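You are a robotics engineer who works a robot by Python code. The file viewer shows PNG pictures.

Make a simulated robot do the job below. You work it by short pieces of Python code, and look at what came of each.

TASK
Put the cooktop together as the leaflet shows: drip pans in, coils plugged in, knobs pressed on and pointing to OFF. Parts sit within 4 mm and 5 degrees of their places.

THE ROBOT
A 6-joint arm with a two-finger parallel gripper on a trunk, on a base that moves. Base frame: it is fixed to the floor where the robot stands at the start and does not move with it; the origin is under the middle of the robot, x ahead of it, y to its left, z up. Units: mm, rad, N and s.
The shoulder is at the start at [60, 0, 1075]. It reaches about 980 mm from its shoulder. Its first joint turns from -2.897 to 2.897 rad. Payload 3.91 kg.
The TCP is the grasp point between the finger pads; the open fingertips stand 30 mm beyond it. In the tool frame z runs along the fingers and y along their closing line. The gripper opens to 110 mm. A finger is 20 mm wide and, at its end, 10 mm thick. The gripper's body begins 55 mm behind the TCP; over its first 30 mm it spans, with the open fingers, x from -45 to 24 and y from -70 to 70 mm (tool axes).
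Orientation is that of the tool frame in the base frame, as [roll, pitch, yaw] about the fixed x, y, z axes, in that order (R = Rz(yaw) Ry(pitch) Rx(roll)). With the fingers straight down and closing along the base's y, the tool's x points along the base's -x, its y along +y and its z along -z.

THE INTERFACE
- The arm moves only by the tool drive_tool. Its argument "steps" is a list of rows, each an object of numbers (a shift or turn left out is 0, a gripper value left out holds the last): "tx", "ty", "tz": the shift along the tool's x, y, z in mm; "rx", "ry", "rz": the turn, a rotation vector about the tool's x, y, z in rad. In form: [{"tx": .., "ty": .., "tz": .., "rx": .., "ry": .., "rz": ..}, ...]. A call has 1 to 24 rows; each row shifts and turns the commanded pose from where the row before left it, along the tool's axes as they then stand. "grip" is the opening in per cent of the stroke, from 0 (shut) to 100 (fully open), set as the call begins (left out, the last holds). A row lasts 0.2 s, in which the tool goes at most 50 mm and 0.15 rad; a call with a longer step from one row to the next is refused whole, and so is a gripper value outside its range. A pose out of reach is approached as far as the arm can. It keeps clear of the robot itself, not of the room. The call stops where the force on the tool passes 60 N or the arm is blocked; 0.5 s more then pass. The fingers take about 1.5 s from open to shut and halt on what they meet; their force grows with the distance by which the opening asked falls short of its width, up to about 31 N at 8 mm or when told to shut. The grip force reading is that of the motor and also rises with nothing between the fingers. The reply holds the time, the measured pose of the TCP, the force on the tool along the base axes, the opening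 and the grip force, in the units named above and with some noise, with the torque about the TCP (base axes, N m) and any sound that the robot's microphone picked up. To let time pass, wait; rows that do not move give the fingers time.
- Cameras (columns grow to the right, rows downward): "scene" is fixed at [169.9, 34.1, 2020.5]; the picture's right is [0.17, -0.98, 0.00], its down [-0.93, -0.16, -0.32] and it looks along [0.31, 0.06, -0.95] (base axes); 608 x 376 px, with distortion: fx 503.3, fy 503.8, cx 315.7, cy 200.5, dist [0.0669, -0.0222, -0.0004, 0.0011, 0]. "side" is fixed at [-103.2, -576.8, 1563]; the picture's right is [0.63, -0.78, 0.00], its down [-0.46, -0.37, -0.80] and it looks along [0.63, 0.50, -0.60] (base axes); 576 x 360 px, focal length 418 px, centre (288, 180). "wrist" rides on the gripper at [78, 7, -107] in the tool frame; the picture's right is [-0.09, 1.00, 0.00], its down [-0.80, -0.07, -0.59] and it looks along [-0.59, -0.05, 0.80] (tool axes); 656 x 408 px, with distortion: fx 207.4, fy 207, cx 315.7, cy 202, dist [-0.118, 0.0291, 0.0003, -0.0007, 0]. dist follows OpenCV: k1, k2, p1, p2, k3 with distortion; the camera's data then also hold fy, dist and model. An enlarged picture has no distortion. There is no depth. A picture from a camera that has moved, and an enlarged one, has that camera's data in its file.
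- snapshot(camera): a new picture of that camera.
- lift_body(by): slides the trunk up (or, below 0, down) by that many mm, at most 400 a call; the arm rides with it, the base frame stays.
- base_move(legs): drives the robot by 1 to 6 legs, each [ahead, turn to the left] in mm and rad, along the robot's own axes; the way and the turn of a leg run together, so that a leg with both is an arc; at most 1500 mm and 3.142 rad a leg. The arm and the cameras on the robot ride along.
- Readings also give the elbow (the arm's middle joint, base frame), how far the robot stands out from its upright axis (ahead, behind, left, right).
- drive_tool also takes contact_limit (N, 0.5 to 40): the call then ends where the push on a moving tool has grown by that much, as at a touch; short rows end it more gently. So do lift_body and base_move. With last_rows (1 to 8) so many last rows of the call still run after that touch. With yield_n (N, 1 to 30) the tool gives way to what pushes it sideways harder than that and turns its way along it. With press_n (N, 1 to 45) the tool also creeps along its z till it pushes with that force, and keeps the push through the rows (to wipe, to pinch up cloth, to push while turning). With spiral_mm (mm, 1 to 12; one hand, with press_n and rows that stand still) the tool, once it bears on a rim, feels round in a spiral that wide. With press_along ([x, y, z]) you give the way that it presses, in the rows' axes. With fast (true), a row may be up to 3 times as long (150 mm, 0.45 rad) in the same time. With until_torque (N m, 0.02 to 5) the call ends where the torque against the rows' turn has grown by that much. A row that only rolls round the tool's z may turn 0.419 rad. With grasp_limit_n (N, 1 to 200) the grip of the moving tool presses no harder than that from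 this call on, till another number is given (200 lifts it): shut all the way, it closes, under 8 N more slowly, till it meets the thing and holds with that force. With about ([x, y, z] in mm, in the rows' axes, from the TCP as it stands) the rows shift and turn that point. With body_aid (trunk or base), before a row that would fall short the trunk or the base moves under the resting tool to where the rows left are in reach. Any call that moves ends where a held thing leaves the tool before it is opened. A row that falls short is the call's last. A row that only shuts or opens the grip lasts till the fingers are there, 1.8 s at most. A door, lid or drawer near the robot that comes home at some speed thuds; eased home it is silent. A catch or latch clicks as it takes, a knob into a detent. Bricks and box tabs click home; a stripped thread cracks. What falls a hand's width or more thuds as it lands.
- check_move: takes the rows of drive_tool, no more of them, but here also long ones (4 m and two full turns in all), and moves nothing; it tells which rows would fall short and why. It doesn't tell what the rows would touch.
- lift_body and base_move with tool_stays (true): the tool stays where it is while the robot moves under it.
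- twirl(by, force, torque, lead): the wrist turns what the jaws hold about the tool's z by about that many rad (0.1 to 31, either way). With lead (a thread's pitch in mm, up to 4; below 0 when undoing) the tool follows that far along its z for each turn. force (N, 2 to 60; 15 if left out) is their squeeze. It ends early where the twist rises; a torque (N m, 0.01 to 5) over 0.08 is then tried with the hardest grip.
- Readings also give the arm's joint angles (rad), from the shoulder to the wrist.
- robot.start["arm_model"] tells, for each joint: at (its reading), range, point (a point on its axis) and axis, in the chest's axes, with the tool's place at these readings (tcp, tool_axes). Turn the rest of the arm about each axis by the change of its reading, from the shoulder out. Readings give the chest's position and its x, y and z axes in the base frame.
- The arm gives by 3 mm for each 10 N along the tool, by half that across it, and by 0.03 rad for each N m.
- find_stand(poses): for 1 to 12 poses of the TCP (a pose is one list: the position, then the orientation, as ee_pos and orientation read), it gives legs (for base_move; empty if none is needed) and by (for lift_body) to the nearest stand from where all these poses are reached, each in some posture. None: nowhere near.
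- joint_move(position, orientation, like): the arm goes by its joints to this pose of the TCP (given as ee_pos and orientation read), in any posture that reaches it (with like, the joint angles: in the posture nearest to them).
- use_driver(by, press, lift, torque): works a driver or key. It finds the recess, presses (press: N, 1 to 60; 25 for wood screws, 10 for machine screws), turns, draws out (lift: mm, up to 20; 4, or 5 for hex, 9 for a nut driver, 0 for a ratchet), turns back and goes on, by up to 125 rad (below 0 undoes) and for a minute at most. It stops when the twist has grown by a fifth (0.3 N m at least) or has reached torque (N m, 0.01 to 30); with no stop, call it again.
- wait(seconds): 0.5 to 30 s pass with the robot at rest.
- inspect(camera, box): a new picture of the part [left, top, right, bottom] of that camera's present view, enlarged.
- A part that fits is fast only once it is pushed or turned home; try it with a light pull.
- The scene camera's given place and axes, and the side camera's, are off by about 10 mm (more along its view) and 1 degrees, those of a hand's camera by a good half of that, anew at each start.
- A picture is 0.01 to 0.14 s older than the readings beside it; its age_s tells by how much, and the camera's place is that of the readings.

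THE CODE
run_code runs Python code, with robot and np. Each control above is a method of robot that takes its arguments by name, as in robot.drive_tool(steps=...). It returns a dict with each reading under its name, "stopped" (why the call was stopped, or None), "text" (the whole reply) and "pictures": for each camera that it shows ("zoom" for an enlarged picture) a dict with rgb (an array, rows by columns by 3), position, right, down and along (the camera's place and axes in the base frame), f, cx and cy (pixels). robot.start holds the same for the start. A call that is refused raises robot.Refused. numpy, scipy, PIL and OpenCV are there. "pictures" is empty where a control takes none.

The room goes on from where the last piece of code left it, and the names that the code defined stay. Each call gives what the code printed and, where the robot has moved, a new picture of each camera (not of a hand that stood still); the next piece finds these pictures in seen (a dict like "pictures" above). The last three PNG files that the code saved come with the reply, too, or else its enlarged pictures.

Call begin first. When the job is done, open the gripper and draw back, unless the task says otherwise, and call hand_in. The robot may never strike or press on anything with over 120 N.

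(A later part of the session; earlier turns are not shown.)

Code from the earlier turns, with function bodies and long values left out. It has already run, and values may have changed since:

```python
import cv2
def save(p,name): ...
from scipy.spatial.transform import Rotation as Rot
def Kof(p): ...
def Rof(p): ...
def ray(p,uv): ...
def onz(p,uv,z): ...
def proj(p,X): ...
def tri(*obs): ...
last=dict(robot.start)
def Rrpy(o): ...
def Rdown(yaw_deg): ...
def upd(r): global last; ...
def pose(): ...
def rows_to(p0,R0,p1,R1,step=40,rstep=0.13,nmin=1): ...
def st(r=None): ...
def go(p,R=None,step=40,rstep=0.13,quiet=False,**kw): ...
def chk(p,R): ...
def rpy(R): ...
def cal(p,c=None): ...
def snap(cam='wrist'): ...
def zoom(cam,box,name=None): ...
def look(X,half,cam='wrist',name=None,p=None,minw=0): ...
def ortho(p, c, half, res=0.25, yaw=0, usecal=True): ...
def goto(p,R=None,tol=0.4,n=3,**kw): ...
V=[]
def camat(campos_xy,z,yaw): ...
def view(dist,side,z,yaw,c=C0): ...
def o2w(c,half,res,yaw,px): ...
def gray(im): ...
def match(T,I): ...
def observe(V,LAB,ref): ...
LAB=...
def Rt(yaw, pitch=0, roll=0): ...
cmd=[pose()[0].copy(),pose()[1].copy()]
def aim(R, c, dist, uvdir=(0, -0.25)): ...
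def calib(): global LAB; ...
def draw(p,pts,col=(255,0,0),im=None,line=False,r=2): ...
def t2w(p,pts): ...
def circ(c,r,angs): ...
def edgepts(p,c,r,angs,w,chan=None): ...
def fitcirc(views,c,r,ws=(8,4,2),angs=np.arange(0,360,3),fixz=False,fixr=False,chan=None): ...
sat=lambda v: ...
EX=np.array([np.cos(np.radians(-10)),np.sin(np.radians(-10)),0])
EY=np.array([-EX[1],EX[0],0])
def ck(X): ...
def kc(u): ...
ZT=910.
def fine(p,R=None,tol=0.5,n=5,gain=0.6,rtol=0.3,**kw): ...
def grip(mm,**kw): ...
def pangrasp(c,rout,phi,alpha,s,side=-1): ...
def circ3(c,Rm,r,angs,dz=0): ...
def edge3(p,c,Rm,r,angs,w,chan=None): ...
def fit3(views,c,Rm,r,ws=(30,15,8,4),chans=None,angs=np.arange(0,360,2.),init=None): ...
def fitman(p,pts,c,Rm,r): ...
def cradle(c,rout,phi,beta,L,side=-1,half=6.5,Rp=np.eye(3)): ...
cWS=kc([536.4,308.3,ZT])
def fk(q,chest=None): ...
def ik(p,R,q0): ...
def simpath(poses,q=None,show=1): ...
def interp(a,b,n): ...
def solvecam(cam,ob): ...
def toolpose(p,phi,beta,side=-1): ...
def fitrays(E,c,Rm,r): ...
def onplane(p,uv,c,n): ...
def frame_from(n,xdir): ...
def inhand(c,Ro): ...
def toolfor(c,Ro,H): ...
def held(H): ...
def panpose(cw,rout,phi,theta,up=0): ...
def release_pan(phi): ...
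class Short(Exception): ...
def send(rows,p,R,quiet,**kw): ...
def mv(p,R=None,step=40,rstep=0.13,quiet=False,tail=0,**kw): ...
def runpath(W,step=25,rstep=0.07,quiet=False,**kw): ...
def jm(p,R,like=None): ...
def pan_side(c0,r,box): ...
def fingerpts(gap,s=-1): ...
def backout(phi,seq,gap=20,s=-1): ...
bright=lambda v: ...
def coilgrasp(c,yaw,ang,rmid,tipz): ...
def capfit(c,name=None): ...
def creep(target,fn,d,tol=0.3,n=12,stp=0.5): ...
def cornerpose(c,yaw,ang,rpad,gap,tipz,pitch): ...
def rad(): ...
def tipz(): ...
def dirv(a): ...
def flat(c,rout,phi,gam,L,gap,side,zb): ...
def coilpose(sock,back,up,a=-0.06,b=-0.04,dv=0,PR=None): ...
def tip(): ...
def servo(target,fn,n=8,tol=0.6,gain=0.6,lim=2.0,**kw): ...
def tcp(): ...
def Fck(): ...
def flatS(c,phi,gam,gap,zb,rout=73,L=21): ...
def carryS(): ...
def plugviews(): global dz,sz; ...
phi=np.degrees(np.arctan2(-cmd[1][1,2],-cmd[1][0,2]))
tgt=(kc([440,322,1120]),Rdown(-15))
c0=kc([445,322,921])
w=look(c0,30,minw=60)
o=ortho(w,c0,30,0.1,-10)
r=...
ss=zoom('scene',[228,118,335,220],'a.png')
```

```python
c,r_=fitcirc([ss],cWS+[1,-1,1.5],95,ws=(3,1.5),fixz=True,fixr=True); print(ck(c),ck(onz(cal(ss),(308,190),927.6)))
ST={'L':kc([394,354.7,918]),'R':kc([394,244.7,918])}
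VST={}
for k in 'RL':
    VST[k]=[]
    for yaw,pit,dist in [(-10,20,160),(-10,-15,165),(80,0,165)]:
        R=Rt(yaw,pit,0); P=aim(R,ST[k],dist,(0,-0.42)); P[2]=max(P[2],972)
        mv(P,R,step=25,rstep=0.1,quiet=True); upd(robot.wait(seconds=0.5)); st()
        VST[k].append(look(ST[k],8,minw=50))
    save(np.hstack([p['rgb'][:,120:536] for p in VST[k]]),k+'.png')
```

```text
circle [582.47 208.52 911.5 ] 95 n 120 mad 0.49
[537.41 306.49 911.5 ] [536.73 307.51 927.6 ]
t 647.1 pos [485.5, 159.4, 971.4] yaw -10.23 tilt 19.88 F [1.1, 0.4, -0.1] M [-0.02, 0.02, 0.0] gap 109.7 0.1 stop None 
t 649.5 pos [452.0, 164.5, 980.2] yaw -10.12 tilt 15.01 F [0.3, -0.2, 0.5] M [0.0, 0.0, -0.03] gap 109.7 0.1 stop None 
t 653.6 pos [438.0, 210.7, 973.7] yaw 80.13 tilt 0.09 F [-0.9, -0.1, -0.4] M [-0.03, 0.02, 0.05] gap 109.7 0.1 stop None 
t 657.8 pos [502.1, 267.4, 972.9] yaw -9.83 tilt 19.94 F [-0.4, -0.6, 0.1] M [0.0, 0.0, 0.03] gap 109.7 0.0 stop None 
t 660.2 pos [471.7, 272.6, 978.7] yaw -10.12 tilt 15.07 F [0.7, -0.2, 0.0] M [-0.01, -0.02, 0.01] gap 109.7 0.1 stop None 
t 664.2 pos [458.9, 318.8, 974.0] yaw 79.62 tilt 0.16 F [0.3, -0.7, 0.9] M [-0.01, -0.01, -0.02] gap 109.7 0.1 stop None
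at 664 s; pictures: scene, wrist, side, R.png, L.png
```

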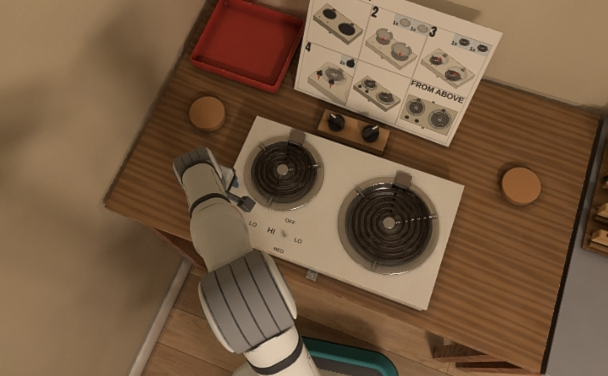

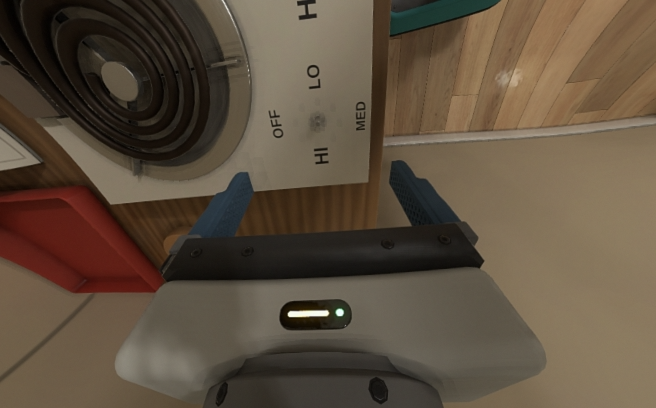

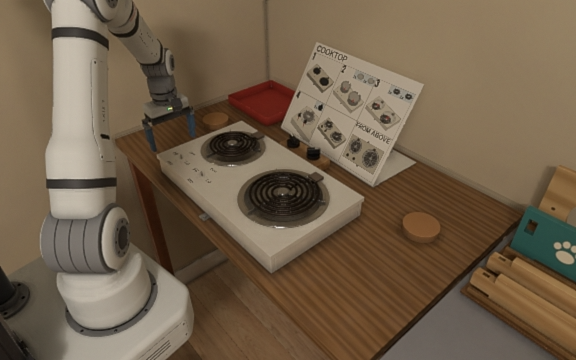

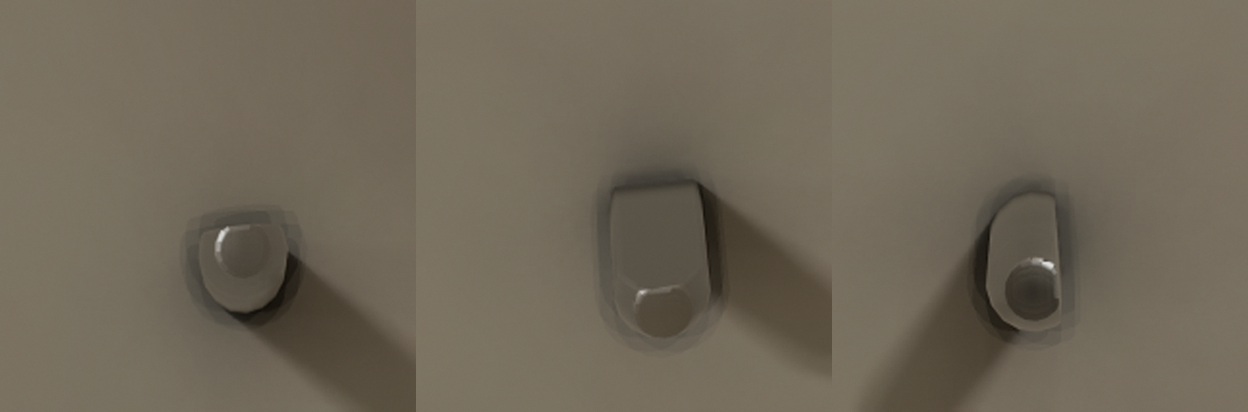

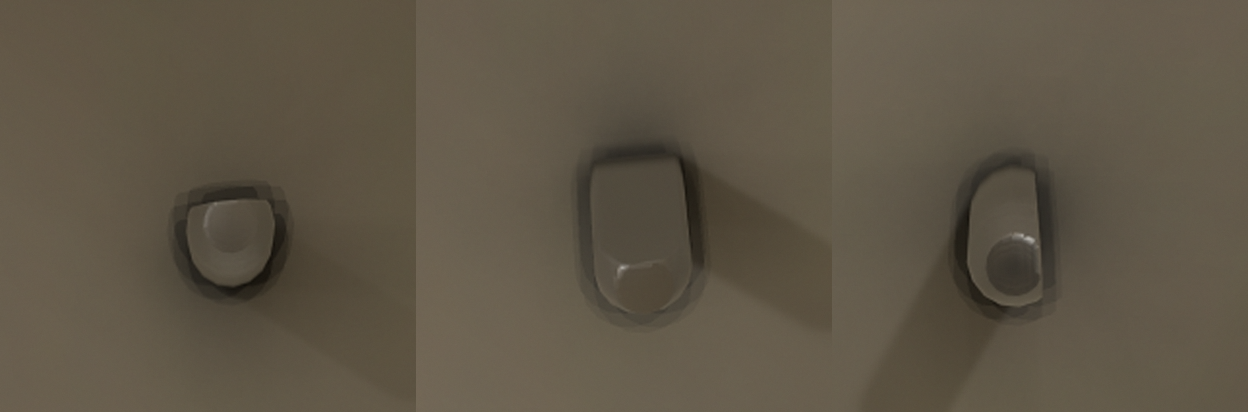

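```python
for k,uv in {'R':[(242,251),(246,312),(200,289)],'L':[(229,227),(226,287),(181,263)]}.items():
    X,e=tri(*[(cal(p),(u+120,v)) for p,(u,v) in zip(VST[k],uv)]); ST[k]=X; print(k,ck(X),e,[ck(onz(cal(p),(u+120,v),X[2]))[:2] for p,(u,v) in zip(VST[k],uv)])
sk=zoom('scene',[312,100,395,160]); dk=zoom('side',[275,128,335,170],'a.png')
KN={'L':onz(cal(sk),(198,122),905),'R':onz(cal(sk),(413,190),905)}; print({k:ck(v) for k,v in KN.items()})
mid=(KN['L']+KN['R'])/2
mv(cmd[0]+[0,0,40]); mv(kc([560,200,1020]),Rdown(-10))
P=mid+EX*12; P[2]=1000
mv(P,Rdown(-10),step=20); upd(robot.wait(seconds=0.5))
wk=look(mid,65,name='b.png'); save(ortho(wk,mid,70,0.2,-10),'c.png')
```

```text
R [396.22 246.96 925.3 ] [1.1, 0.3, 1.3] [array([397.32, 246.99]), array([396.51, 246.79]), array([394.91, 247.09])]
L [395.44 356.06 923.98] [0.1, 0.3, 0.3] [array([395.45, 356.11]), array([395.31, 355.78]), array([395.54, 356.31])]
{'L': array([713.32, 238.65, 905.  ]), 'R': array([715.22, 151.19, 905.  ])}
t 664.9 pos [460.6, 317.8, 1011.7] yaw 80.13 tilt 0.36 F [-0.2, -0.4, -0.9] M [0.03, 0.03, 0.02] gap 109.7 0.1 stop None 
   err [ 0.41 -0.97 -0.3   0.35  0.03  0.13]
t 667.9 pos [586.6, 98.5, 1019.3] yaw -9.89 tilt 0.35 F [0.3, 0.7, 0.9] M [-0.02, 0.02, -0.01] gap 109.7 0.1 stop None 
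   err [ 0.38 -1.22 -0.7   0.25  0.25  0.11]
t 670.2 pos [745.5, 63.4, 998.4] yaw -10.18 tilt 0.48 F [-0.5, 0.0, -0.1] M [0.04, -0.05, -0.01] gap 109.7 0.0 stop None 
   err [-3.58 -2.44 -1.6   0.33  0.35 -0.18]
at 671 s; pictures: scene, wrist, side, a.png, b.png, c.png
```

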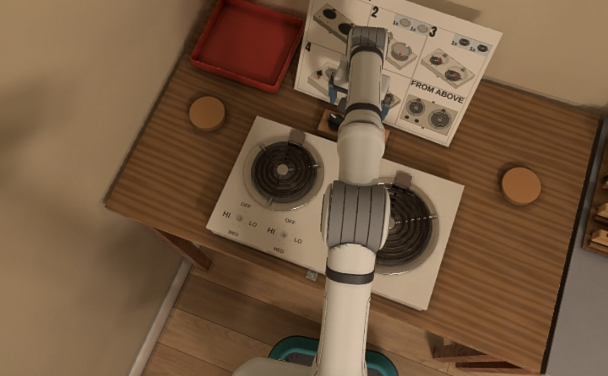

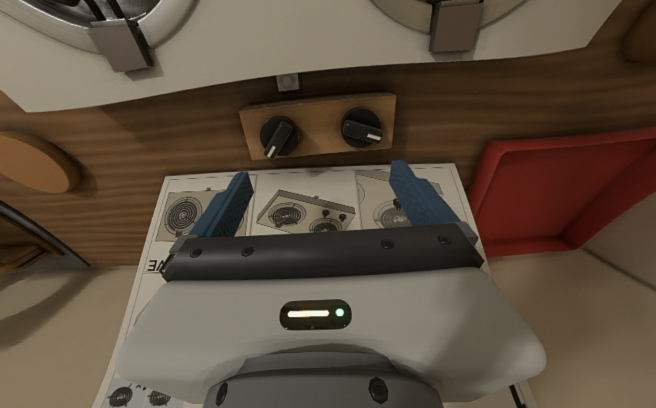

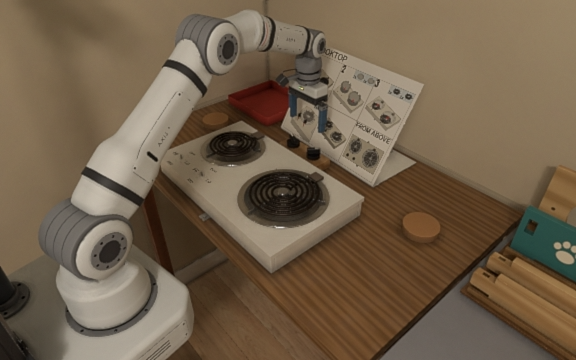

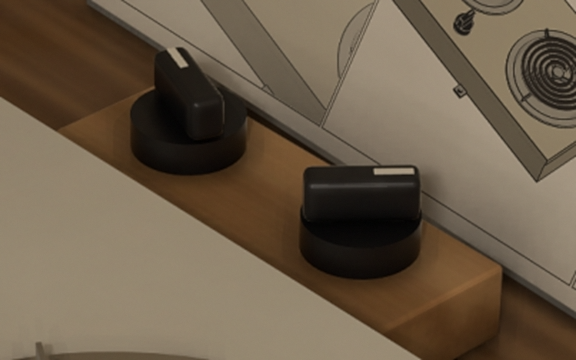

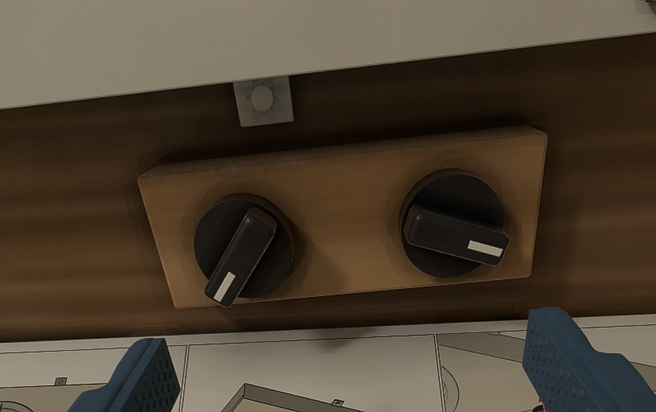

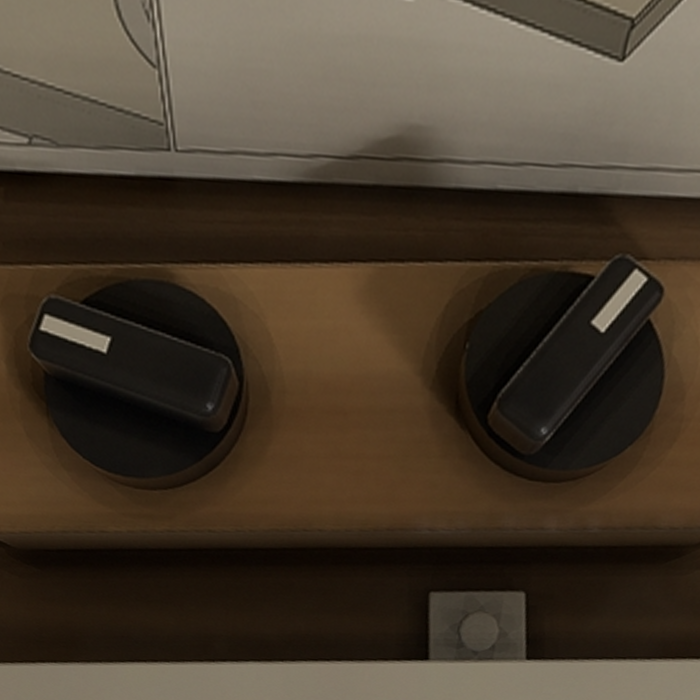

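```python
for k,v in {'L':[(485,248),(177,57),(177,98)],'R':[(225,287),(394,171),(441,173)]}.items():
    X,e=tri(*[(cal(p),u) for p,u in zip([wk,dk,sk],v)]); print(k,ck(X),e)
X,e=tri((cal(wk),(174,307)),(cal(dk),(501,266)),(cal(sk),(532,192))); print('block corner',ck(X),e)
for z in (914,):
    o=ortho(wk,[mid[0],mid[1],z],70,0.2,-10)
o2=ortho(wk,[mid[0],mid[1],899],70,0.2,-10)
save(np.hstack([o[200:520],o2[200:520]]),'a.png')
zoom('side',[300,140,328,165],'b.png')
```

```text
L [716.64 248.76 910.27] [0.9, 0.3, 0.8]
R [722.83 142.92 910.23] [0.4, 0.1, 0.4]
block corner [742.02 108.37 880.6 ] [1.1, 0.4, 1.3]
at 671 s; pictures: a.png, b.png
```

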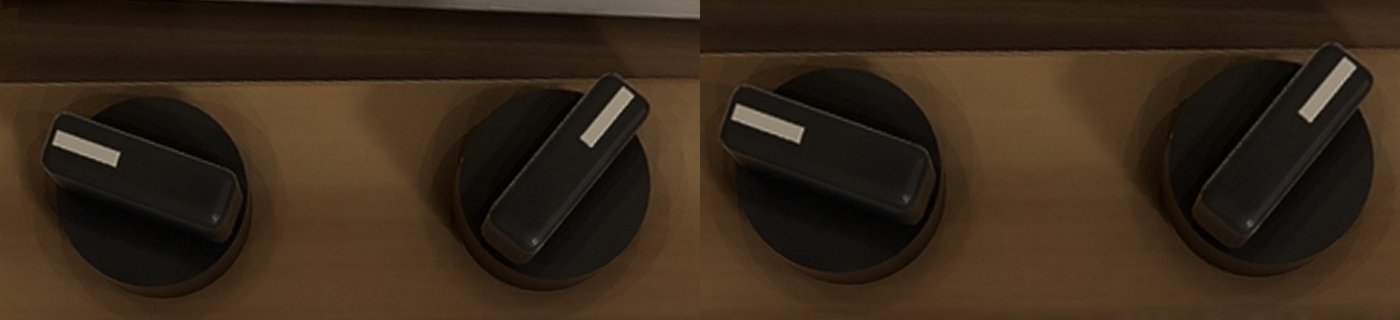

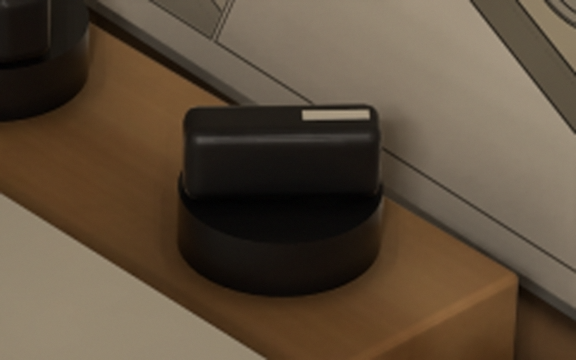

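```python
def markfit(p,c,half=30):
    o=ortho(p,c,half,0.1,-10); g=gray(o); n=o.shape[0]
    yy,xx=np.mgrid[:n,:n]; rr=np.hypot(xx-n/2,yy-n/2)
    dark=cv2.morphologyEx((g<55).astype(np.uint8),cv2.MORPH_CLOSE,np.ones((61,61),np.uint8))
    m=((g>85)&(dark>0)&(rr<215)&(o[...,0]>=o[...,2])).astype(np.uint8)
    k,lab,s,cen=cv2.connectedComponentsWithStats(m); j=1+np.argmax(s[1:,4])
    pts=np.c_[xx[lab==j],yy[lab==j]].astype(float); mu=pts.mean(0); u,sv,vt=np.linalg.svd(pts-mu,full_matrices=False); d=vt[0]
    if d@(mu-n/2)<0: d=-d
    X=o2w(c,half,0.1,-10,mu); D=o2w(c,half,0.1,-10,mu+d*10)-X
    print('mark',ck(X),'area',s[j,4],'len',(sv/np.sqrt(len(pts))*np.sqrt(12)*0.1).round(1),'yaw %.1f'%np.degrees(np.arctan2(D[1],D[0])))
    return X,np.degrees(np.arctan2(D[1],D[0])),o
KN={'L':kc([713.6,238.2,910.2]),'R':kc([714,149.5,910.2])}; KY={}
for k in 'LR': X,KY[k],_=markfit(wk,KN[k])
def knobhover(k):
    mv(KN[k]+[0,0,75],Rdown(KY[k]),step=20,rstep=0.1,grip=34/1.1); fine(KN[k]+[0,0,45],Rdown(KY[k]),step=10,n=2)
    w=look(KN[k],26,minw=60,name='a.png')
    X,y,o=markfit(w,KN[k]); save(o,'b.png'); return w,X,y
w,X,y=knobhover('L')
```

```text
mark [715.82 248.58 910.2 ] area 4290 len [13.7  3.1] yaw 60.3
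mark [722.23 142.43 910.2 ] area 4330 len [13.8  3.1] yaw -49.7
t 673.6 pos [742.7, 111.1, 986.0] yaw 60.31 tilt 0.27 F [-0.3, 0.4, 0.1] M [0.0, 0.0, 0.0] gap 34.0 0.0 stop None 
   err [-1.42  0.43  0.8   0.08  0.26 -0.01]
t 676.2 pos [743.9, 110.4, 954.8] yaw 60.37 tilt 0.23 F [-0.4, -0.3, -0.8] M [0.0, -0.05, -0.05] gap 34.0 0.1 stop None 
   fine err [-0.22 -0.27 -0.4 ] [0.22 0.04 0.05] 1
mark [715.99 249.66 910.2 ] area 4217 len [13.7  3.1] yaw 60.3
at 676 s; pictures: scene, wrist, side, a.png, b.png
```

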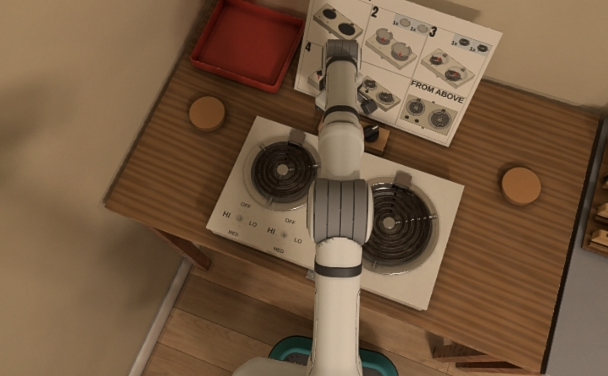

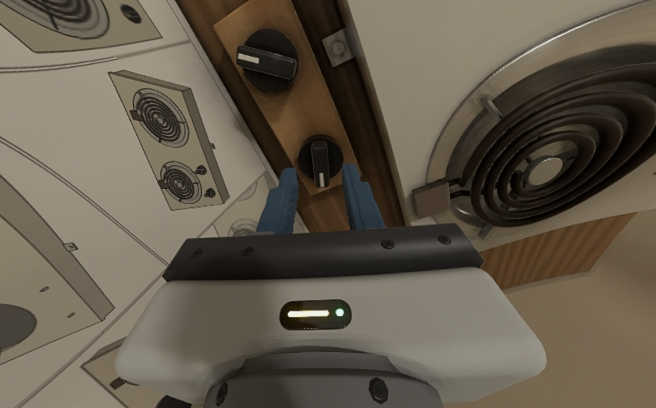

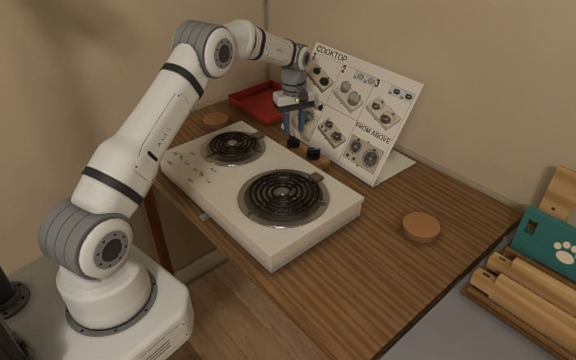

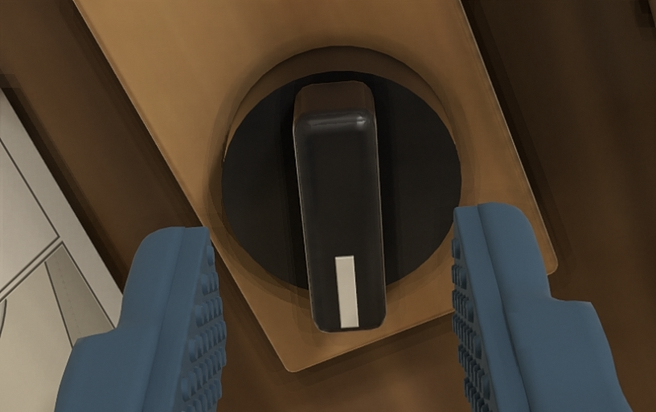

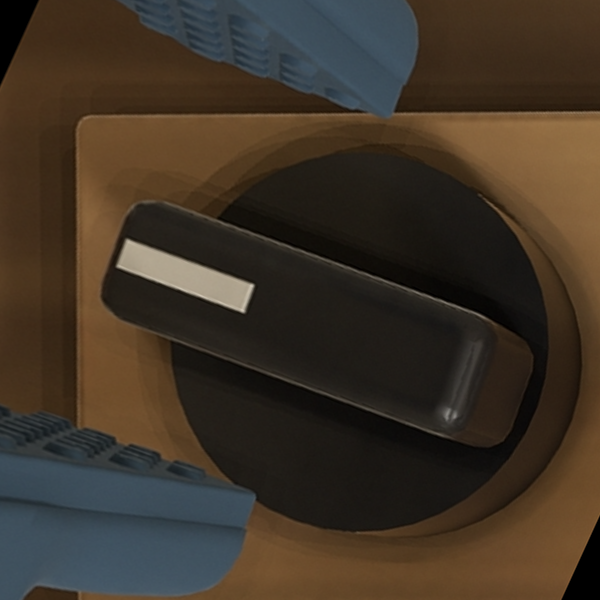

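```python
cK=X-dirv(y)*11.5
cb,rb=fitcirc([w],[cK[0],cK[1],894.2],21,ws=(2,1),fixz=True,angs=np.r_[np.arange(30,150,5),np.arange(210,330,5)]+y); print(ck(cK),ck(cb))
def knobpick(cK,y):
    G=np.array([cK[0],cK[1],926.]); RG=Rdown(y)
    off=cmd[0]-pose()[0]
    r=mv(G+off+[0,0,4],step=3,contact_limit=4)
    if r['stopped']: return False
    fine(G,RG,n=3,contact_limit=4); grip(0); upd(robot.wait(seconds=0.5)); st()
    global HK,wg
    wg=zoom('wrist',[270,120,370,230],'a.png')
    P,R=pose(); HK=R.T@(np.array([cK[0],cK[1],880.2])-P); HK[1]=0; print('knob bottom in tool',HK)
    mv(cmd[0]+[0,0,20],step=3,contact_limit=8); upd(robot.wait(seconds=1)); st(); print(last['mean force'])
    zoom('wrist',[270,120,370,230],'b.png'); return True
knobpick((cK+cb)/2,y)
```

```text
circle [742.91 111.56 894.2 ] 20.89 n 45 mad 0.06
[712.11 238.84 910.2 ] [712.25 238.87 894.2 ]
t 678.3 pos [742.9, 111.9, 929.0] yaw 60.37 tilt 0.23 F [0.4, -0.1, 0.6] M [0.04, 0.01, -0.01] gap 34.0 0.0 stop None 
   err [-0.72 -1.68  0.16  0.41  0.22 -0.03]
t 680.9 pos [742.7, 112.5, 926.1] yaw 60.14 tilt 0.07 F [0.5, -0.1, -0.2] M [-0.01, -0.03, 0.01] gap 34.0 0.1 stop None 
   fine err [-0.14  0.94  0.1 ] [-0.07 -0.   -0.12] 2
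t 681.9 pos [743.0, 112.5, 925.9] yaw 60.14 tilt 0.07 F [-0.8, 0.0, 0.8] M [0.01, -0.01, -0.02] gap 12.0 31.2 stop None 
t 682.4 pos [743.0, 112.5, 925.9] yaw 60.14 tilt 0.07 F [-0.3, 0.1, 0.0] M [0.04, 0.03, 0.03] gap 12.0 30.4 stop None 
knob bottom in tool [ 0.85  0.   45.7 ]
t 684.2 pos [742.2, 110.8, 946.3] yaw 60.14 tilt 0.07 F [0.2, 0.9, 0.5] M [-0.01, -0.01, -0.02] gap 12.0 31.4 stop None 
   err [-0.82 -0.98  0.6   0.16  0.05 -0.06]
t 685.2 pos [742.2, 110.8, 946.4] yaw 60.14 tilt 0.07 F [0.9, -0.7, -0.3] M [-0.03, 0.01, -0.03] gap 12.0 31.4 stop None 
[0.13, 0.31, -0.27]
at 685 s; pictures: scene, wrist, side, a.png, b.png
```

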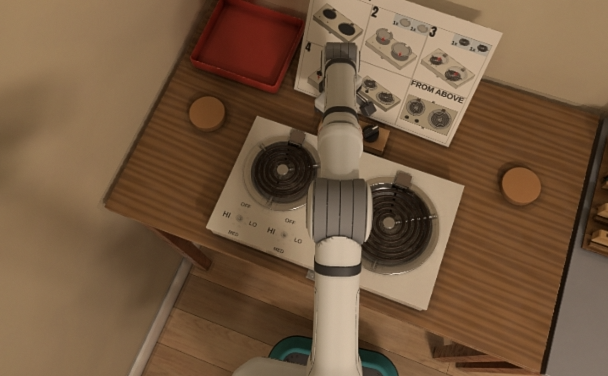

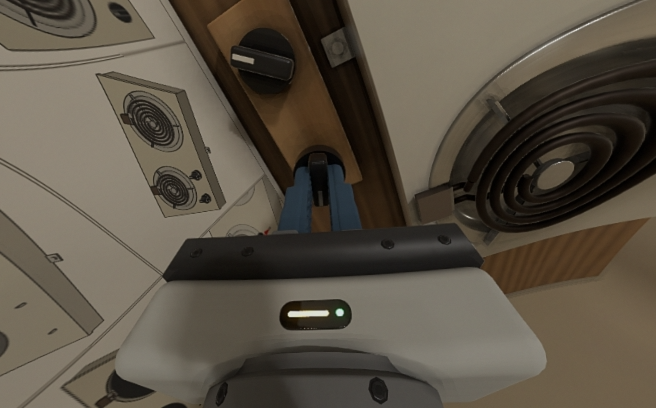

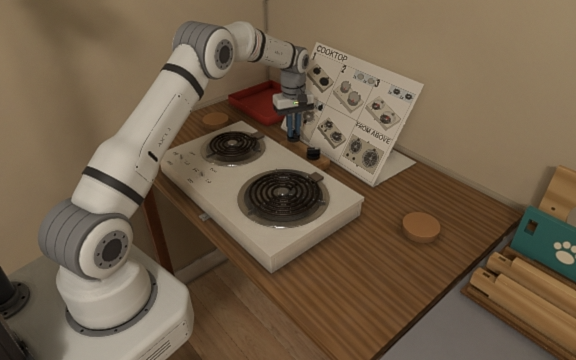

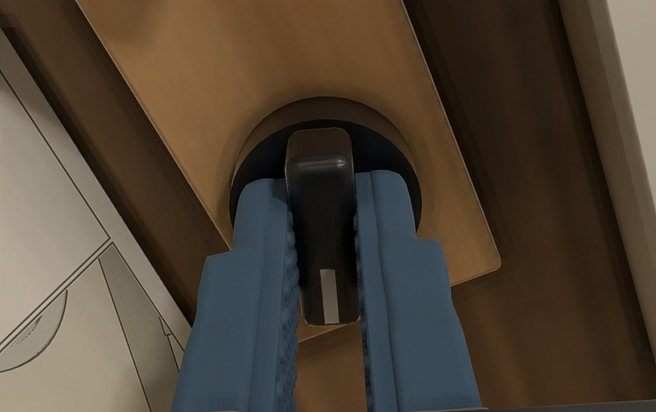

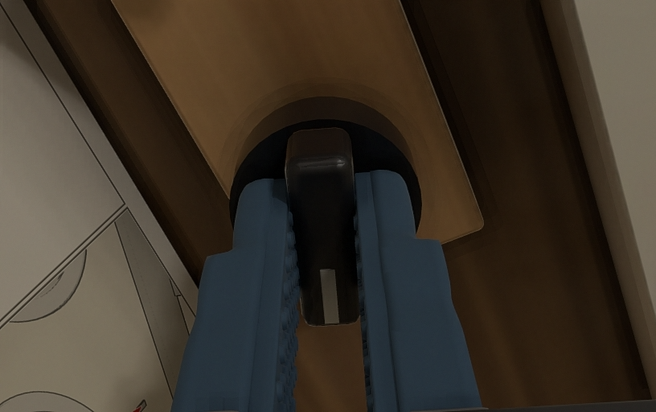

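```python
mv(cmd[0]+[0,0,60],step=15)
def labshift(p,js):
    out=[]
    for j in js:
        L=LAB[j]; T=gray(ortho(V[0],[L[0],L[1],909.3],13,0.2,-10))[25:-25]; px,s=match(T,gray(ortho(p,L,19,0.2,-10)))
        if s>0.85: out.append(ck(o2w(L,19,0.2,-10,px)-L)[:2])
    out=np.array(out); print('label shift',out.round(2).tolist()); return np.r_[out.mean(0),0]
JS={'L':[2,3,6],'R':[4,5,7]}
def knobcenter(p):
    P,R=p['ee']; c=P+R@HK
    c2,_=fitcirc([p],c,20.9,ws=(2,1),fixz=True,fixr=True,angs=np.arange(105,236,4),chan=bright); return c2
k='L'
mv(np.array([ST[k][0],ST[k][1],1005])+EX*35,Rdown(-10),step=25,rstep=0.1); mv(cmd[0]-[0,0,20],step=10); upd(robot.wait(seconds=0.5))
w=look([ST[k][0],ST[k][1],ZT],48); sh=labshift(w,JS[k]); ws_=look(ST[k],10,minw=50,name='a.png')
wk_=zoom('wrist',[285,125,355,175]); kc_=knobcenter(wk_); P,R=pose(); print('knob in tool',R.T@(kc_-P))
save(draw(wk_,circ(kc_,20.9,np.arange(0,361,4)),line=True),'b.png')
o=ortho(ws_,[ST[k][0],ST[k][1],924.4],10,0.04,-10); cv2.drawMarker(o,(250,250),(255,0,0)); o2=ortho(ws_,[ST[k][0],ST[k][1],910],10,0.04,-10); cv2.drawMarker(o2,(250,250),(255,0,0)); save(np.hstack([o,o2]),'c.png')
```

```text
t 686.4 pos [742.4, 113.0, 1005.7] yaw 60.14 tilt 0.07 F [-0.6, -0.3, 0.0] M [0.04, -0.02, 0.0] gap 12.0 30.9 stop None 
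   err [-0.62  1.22  0.    0.16  0.05 -0.06]
t 689.6 pos [486.2, 275.9, 1006.4] yaw -10.00 tilt 0.21 F [0.1, -0.4, 0.0] M [0.01, 0.0, -0.01] gap 12.0 30.9 stop None 
   err [ 0.47 -0.01  1.4   0.21  0.02 -0.  ]
t 690.3 pos [485.9, 276.0, 986.5] yaw -10.00 tilt 0.16 F [0.7, -0.1, -0.1] M [0.01, 0.01, 0.02] gap 12.0 31.1 stop None 
   err [ 0.17  0.09  1.5   0.16  0.03 -0.  ]
label shift [[0.06, 0.24], [0.01, 0.22], [0.02, 0.14]]
circle [486.29 277.13 941.2 ] 20.9 n 33 mad 0.04
knob in tool [-0.39  1.25 45.7 ]
at 691 s; pictures: scene, wrist, side, a.png, b.png, c.png
```

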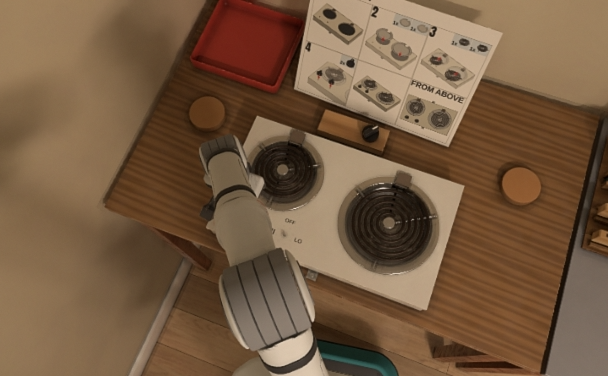

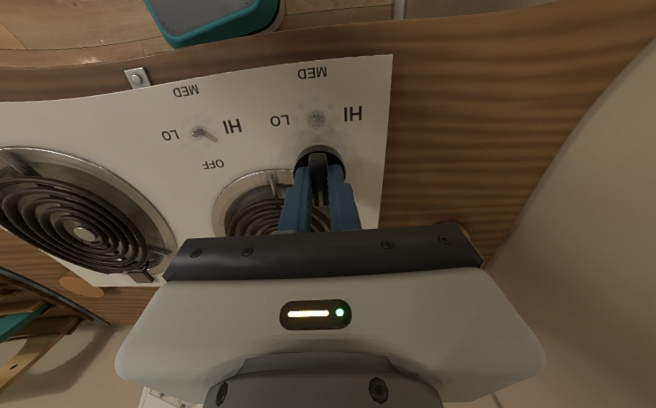

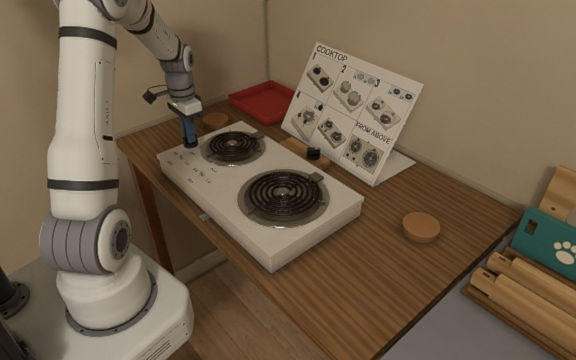

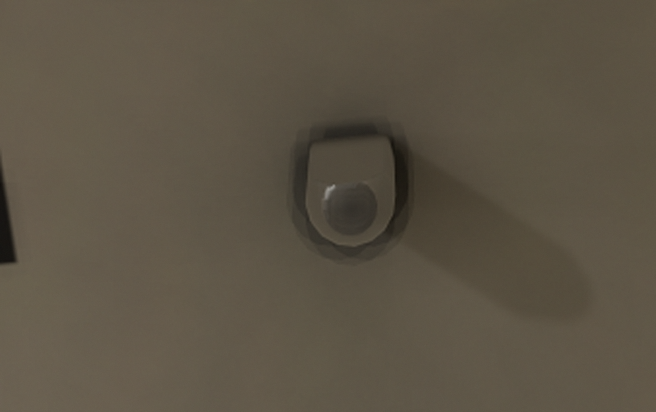

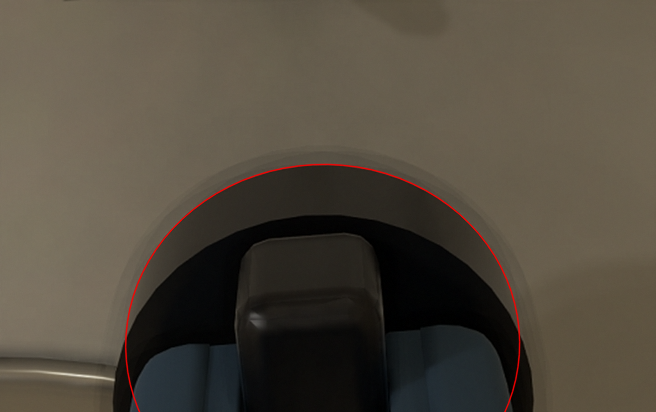

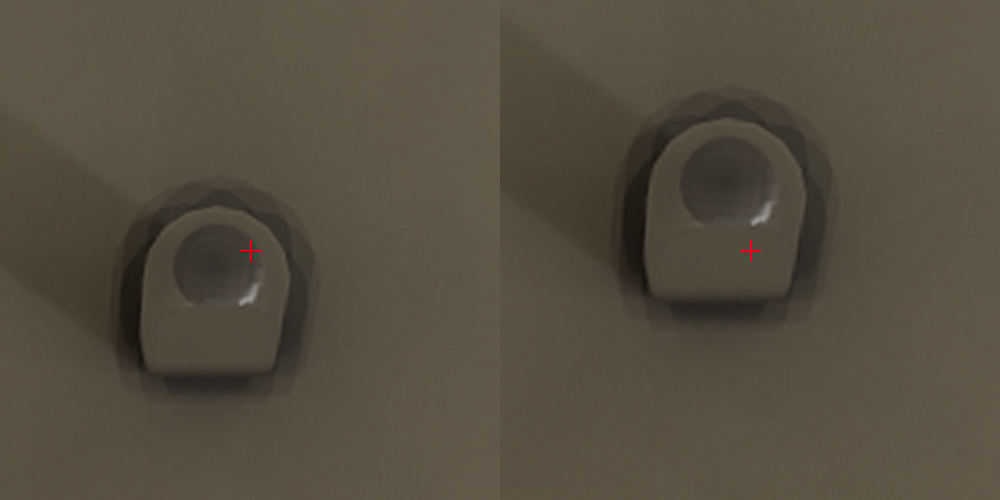

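```python
HK=R.T@(kc_-P); HK[0]=0.0; HK[1]=1.0
STK={'L':np.array([394.75,357.15,924.4]),'R':np.array([394.75,247.15,924.4])}
def kb(): P,R=pose(); return ck(P+R@HK)
def sounds(r): return [l for l in r['text'].split('\n') if l.split(':')[0] not in r]
fine(kc(STK[k]+[0,0,4])-Rdown(-10)@HK,Rdown(-10),step=8,n=2)
w=look([ST[k][0],ST[k][1],ZT],48); sh=labshift(w,JS[k]); goal=STK[k]+sh
servo(goal+[0,0,2.5],kb,tol=0.45,n=8)
for i in range(8):
    d=np.clip((goal-kb())*0.5,-0.6,0.6); d[2]=-1.3
    r=mv(cmd[0]+kc(d),step=0.7,contact_limit=5,quiet=True,tail=3); print(kb(),Fck(),last['moment'],sounds(r))
    if r['stopped'] or Fck()[2]>3: break
zoom('side',[160,130,215,175],'a.png'); zoom('wrist',[250,90,390,200],'b.png')
```

```text
t 693.2 pos [450.4, 282.2, 973.8] yaw -10.00 tilt 0.16 F [0.2, 0.0, -0.8] M [-0.01, 0.0, -0.01] gap 12.0 30.9 stop None 
   fine err [-0.2   0.01 -0.3 ] [ 0.16  0.03 -0.  ] 1
label shift [[1.81, 0.0]]
servo [396.15 357.73 927.8 ] 7 [1.1, -0.6, 0.1] [0.02, 0.01, 0.01]
[396.62 356.19 926.2 ] [-0.26  0.16  0.1 ] [0.03, 0.02, 0.02] []
[396.43 353.82 924.5 ] [ 0.02 -0.27 -0.19] [-0.04, 0.01, 0.0] []
[396.35 355.43 922.9 ] [-0.12  0.06 -0.05] [-0.03, 0.0, -0.02] []
[395.97 356.99 923.2 ] [-0.13 -0.23 -0.18] [0.04, -0.04, 0.01] []
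[395.98 358.16 919.9 ] [-0.19  0.37 -0.16] [0.01, 0.0, -0.02] []
[395.88 358.   919.7 ] [-1.99  1.76  2.27] [0.1, 0.06, -0.02] []
[395.86 358.1  919.7 ] [-1.61  2.47  1.96] [0.13, 0.07, 0.01] []
[395.85 358.08 919.4 ] [-4.65  3.64  4.49] [0.23, 0.16, -0.01] []
at 711 s; pictures: scene, wrist, side, a.png, b.png
```

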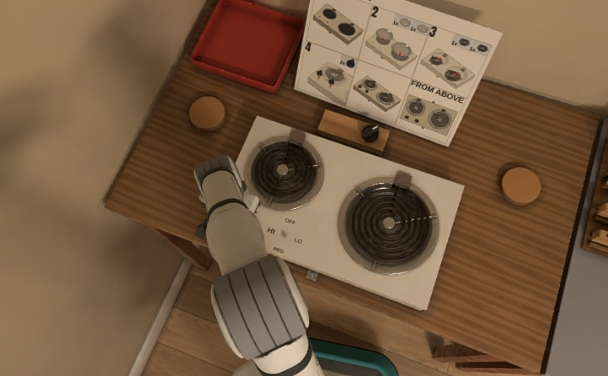

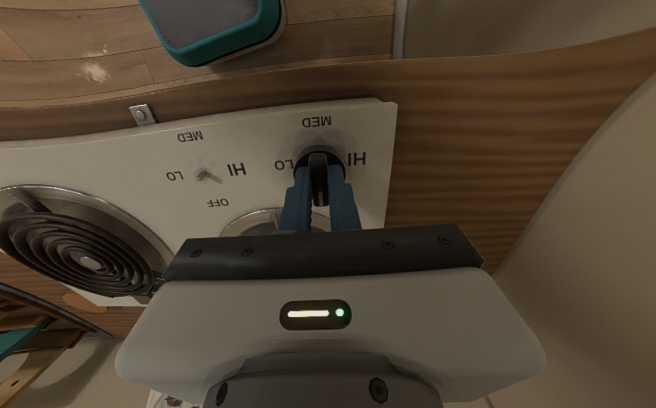

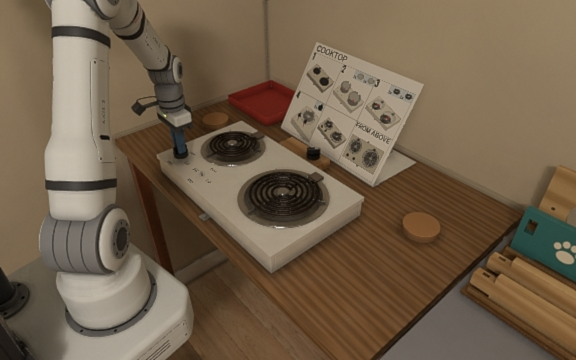

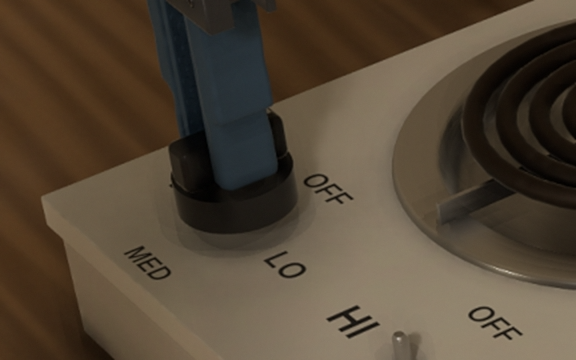

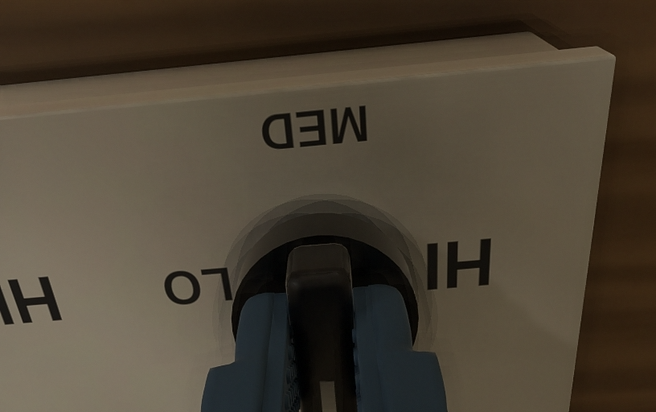

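```python
r=robot.wait(seconds=0.5); print(r['text']); print(kb(), cmd)
```

```text
time_s: 711.0
ee_pos: [452.1, 282.8, 965.1]
orientation: [3.14, -0.006, 2.967]
force: [-3.2, 5.3, 4.6]
mean force: [-3.65, 4.62, 3.77]
moment: [0.2, 0.17, -0.02]
finger_gap: 12.0
finger_force: 31.1
joint angles: [-0.62, 0.45, 0.0, 1.96, 0.009, 0.733, 0.789]
elbow: [230.6, 119.6, 1423.8]
trunk travel left (down, up): [-502.0, 108.0]
robot x, y, heading: [0.7, -1.3, 0.001]
stands out: [513.0, 260.0, 341.0, 263.0]
chest position: [-0.9, 0.8, 1076.6]
chest axes: [[1.0, 0.0, 0.0005], [0.0, 1.0, -0.0003], [-0.0005, 0.0003, 1.0]]
[395.85 358.08 919.4 ] [array([454.09, 280.83, 961.49]), array([[-0.98,  0.17, -0.  ],
       [ 0.17,  0.98, -0.  ],
       [-0.  , -0.  , -1.  ]])]
at 711 s; pictures: scene, wrist, side
```

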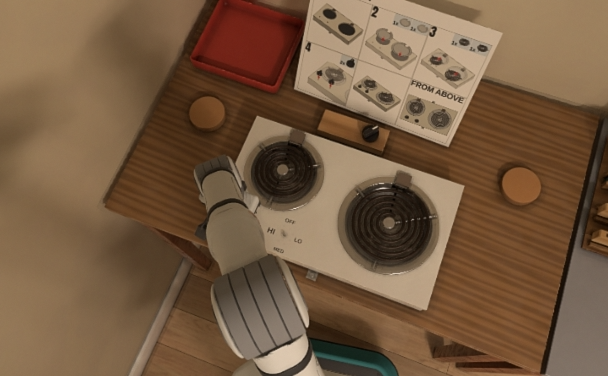

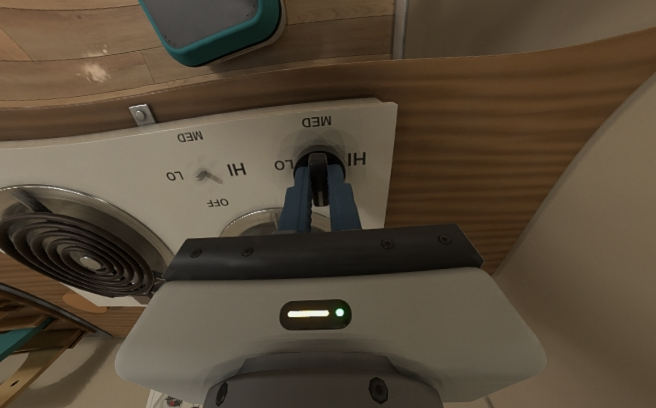

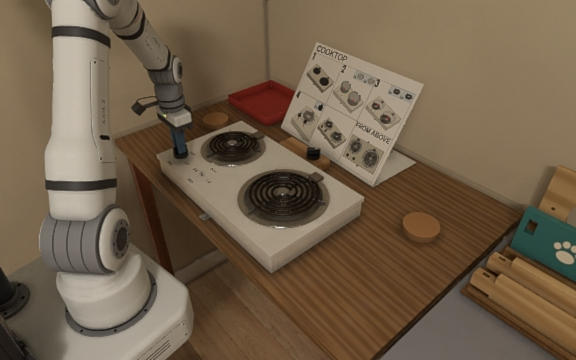

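```python
def pressk(n=12,dz=1.3,Fmax=22):
    for i in range(n):
        F=Fck(); d=np.clip(F*0.12,-0.7,0.7); d[2]=-dz
        r=mv(cmd[0]+kc(d),step=0.8,quiet=True,tail=3)
        F=Fck(); print(i,kb().round(2),F.round(1),last['moment'],r['stopped'],sounds(r))
        if F[2]>Fmax or r['stopped']: break
pressk(10)
```

```text
0 [395.6  357.57 917.89] [-4.6  2.1  3.9] [0.11, 0.17, 0.02] None []
1 [395.92 357.72 917.69] [-3.6  1.5  1.6] [0.15, 0.15, -0.01] None []
2 [395.17 357.3  915.3 ] [-2.2  2.   1.5] [0.11, 0.06, -0.02] None []
3 [395.92 356.33 912.49] [-0.3  0.4 -0.3] [-0.01, 0.04, -0.01] None []
4 [394.5  356.9  911.49] [-0.1 -0.1  0.1] [0.0, 0.03, 0.04] None []
5 [393.92 357.91 910.69] [-0.5  0.2 -0.3] [0.01, -0.01, -0.02] None []
6 [393.36 358.16 911.1 ] [-0.4  3.1  2.9] [0.13, 0.05, -0.03] None []
7 [393.34 358.2  911.1 ] [-1.5  2.3  5. ] [0.09, 0.09, 0.0] None []
8 [393.34 358.2  911.1 ] [-0.6 -0.6  7.8] [0.02, 0.07, -0.04] None []
9 [393.34 358.2  911.1 ] [-0.8 -1.  12.1] [0.02, 0.12, 0.03] None []
at 722 s; pictures: scene, wrist, side
```

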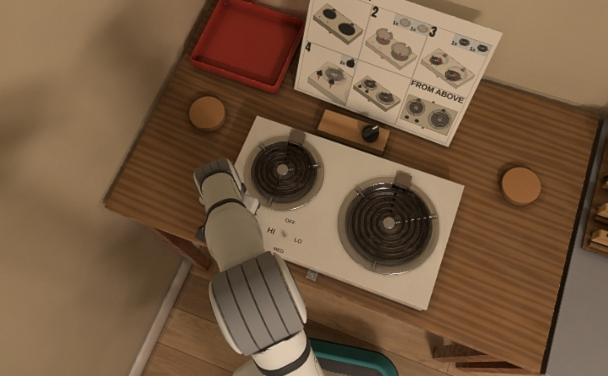

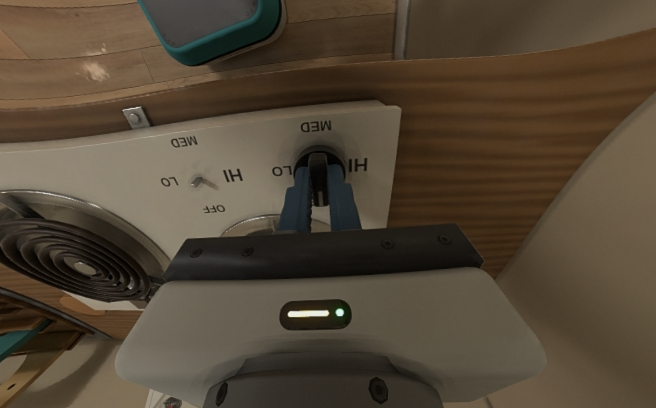

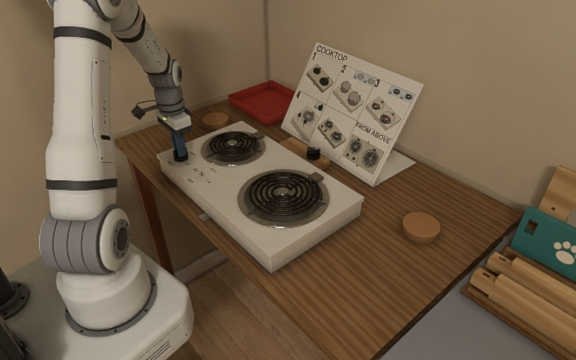

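```python
pressk(4,Fmax=22); st()
zoom('side',[160,130,215,175],'a.png'); zoom('wrist',[270,120,370,200],'b.png');
```

```text
0 [393.36 358.16 911.1 ] [ 0.7  2.2 14.5] [0.02, 0.21, -0.02] None []
1 [393.34 358.26 911.  ] [ 1.9 -0.7 19. ] [0.03, 0.22, -0.02] None []
t 725.3 pos [449.5, 283.4, 956.7] yaw -10.00 tilt 0.12 F [-0.7, 1.9, 20.6] M [0.04, 0.22, 0.02] gap 12.0 30.8 stop None 
   err [-2.95  0.46 12.11  0.27  0.1  -0.01]
time_s: 725.3
ee_pos: [449.5, 283.4, 956.7]
orientation: [3.141, -0.002, 2.967]
force: [-0.7, 1.9, 20.6]
mean force: [-1.4, 1.22, 21.23]
moment: [0.04, 0.22, 0.02]
finger_gap: 12.0
finger_force: 30.8
joint angles: [-0.625, 0.469, 0.0, 1.965, 0.002, 0.71, 0.798]
elbow: [234.5, 127.4, 1417.1]
joints allow a turn about the tool's z of: [2.094, -3.665]
trunk travel left (down, up): [-502.0, 108.0]
robot x, y, heading: [0.7, -1.3, 0.001]
stands out: [511.0, 260.0, 342.0, 263.0]
chest position: [-0.7, 0.5, 1077.6]
chest axes: [[1.0, 0.0, 0.0012], [0.0, 1.0, 0.0005], [-0.0012, -0.0005, 1.0]]
Traceback (most recent call last):
  File "code116", line 1, in <module>
    pressk(4,Fmax=22); st()
    ~~~~~~^^^^^^^^^^^
  File "code115", line 4, in pressk
    r=mv(cmd[0]+kc(d),step=0.8,quiet=True,tail=3)
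  File "code45", line 20, in mv
    return send(rows_to(cmd[0],cmd[1],p,R,step,rstep)+[dict(tx=0.)]*tail,p,R,quiet,**kw)
  File "code45", line 16, in send
    if short and not r['stopped']: print(r['text']); raise Short()
                                                     ^^^^^^^^^^^^^
Short
at 725 s; pictures: scene, wrist, side
```

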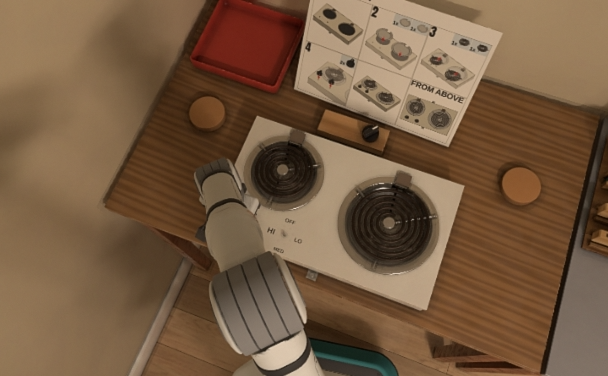

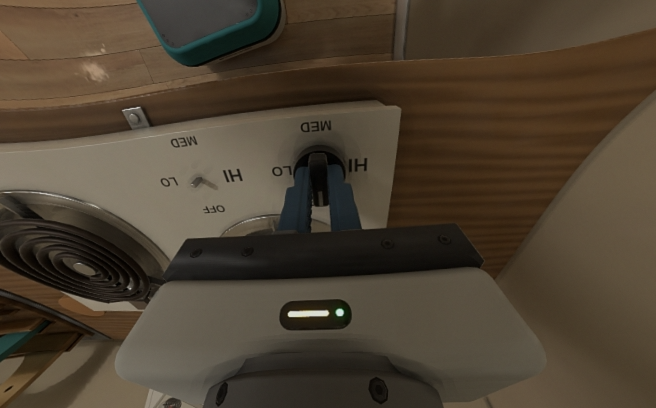

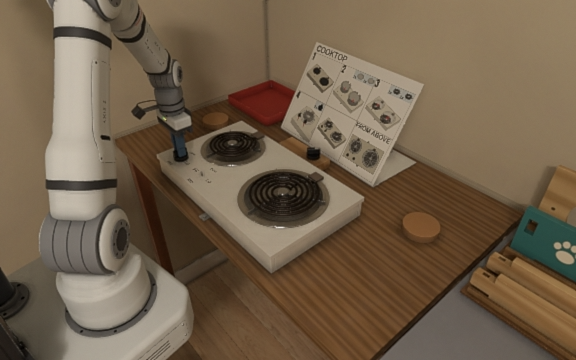

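```python
print(cmd[0],pose()[0])
zoom('side',[160,130,215,175],'a.png'); zoom('wrist',[270,120,370,200],'b.png');
```

```text
[449.5 283.4 956.7] [449.5 283.4 956.7]
at 725 s; pictures: a.png, b.png
```

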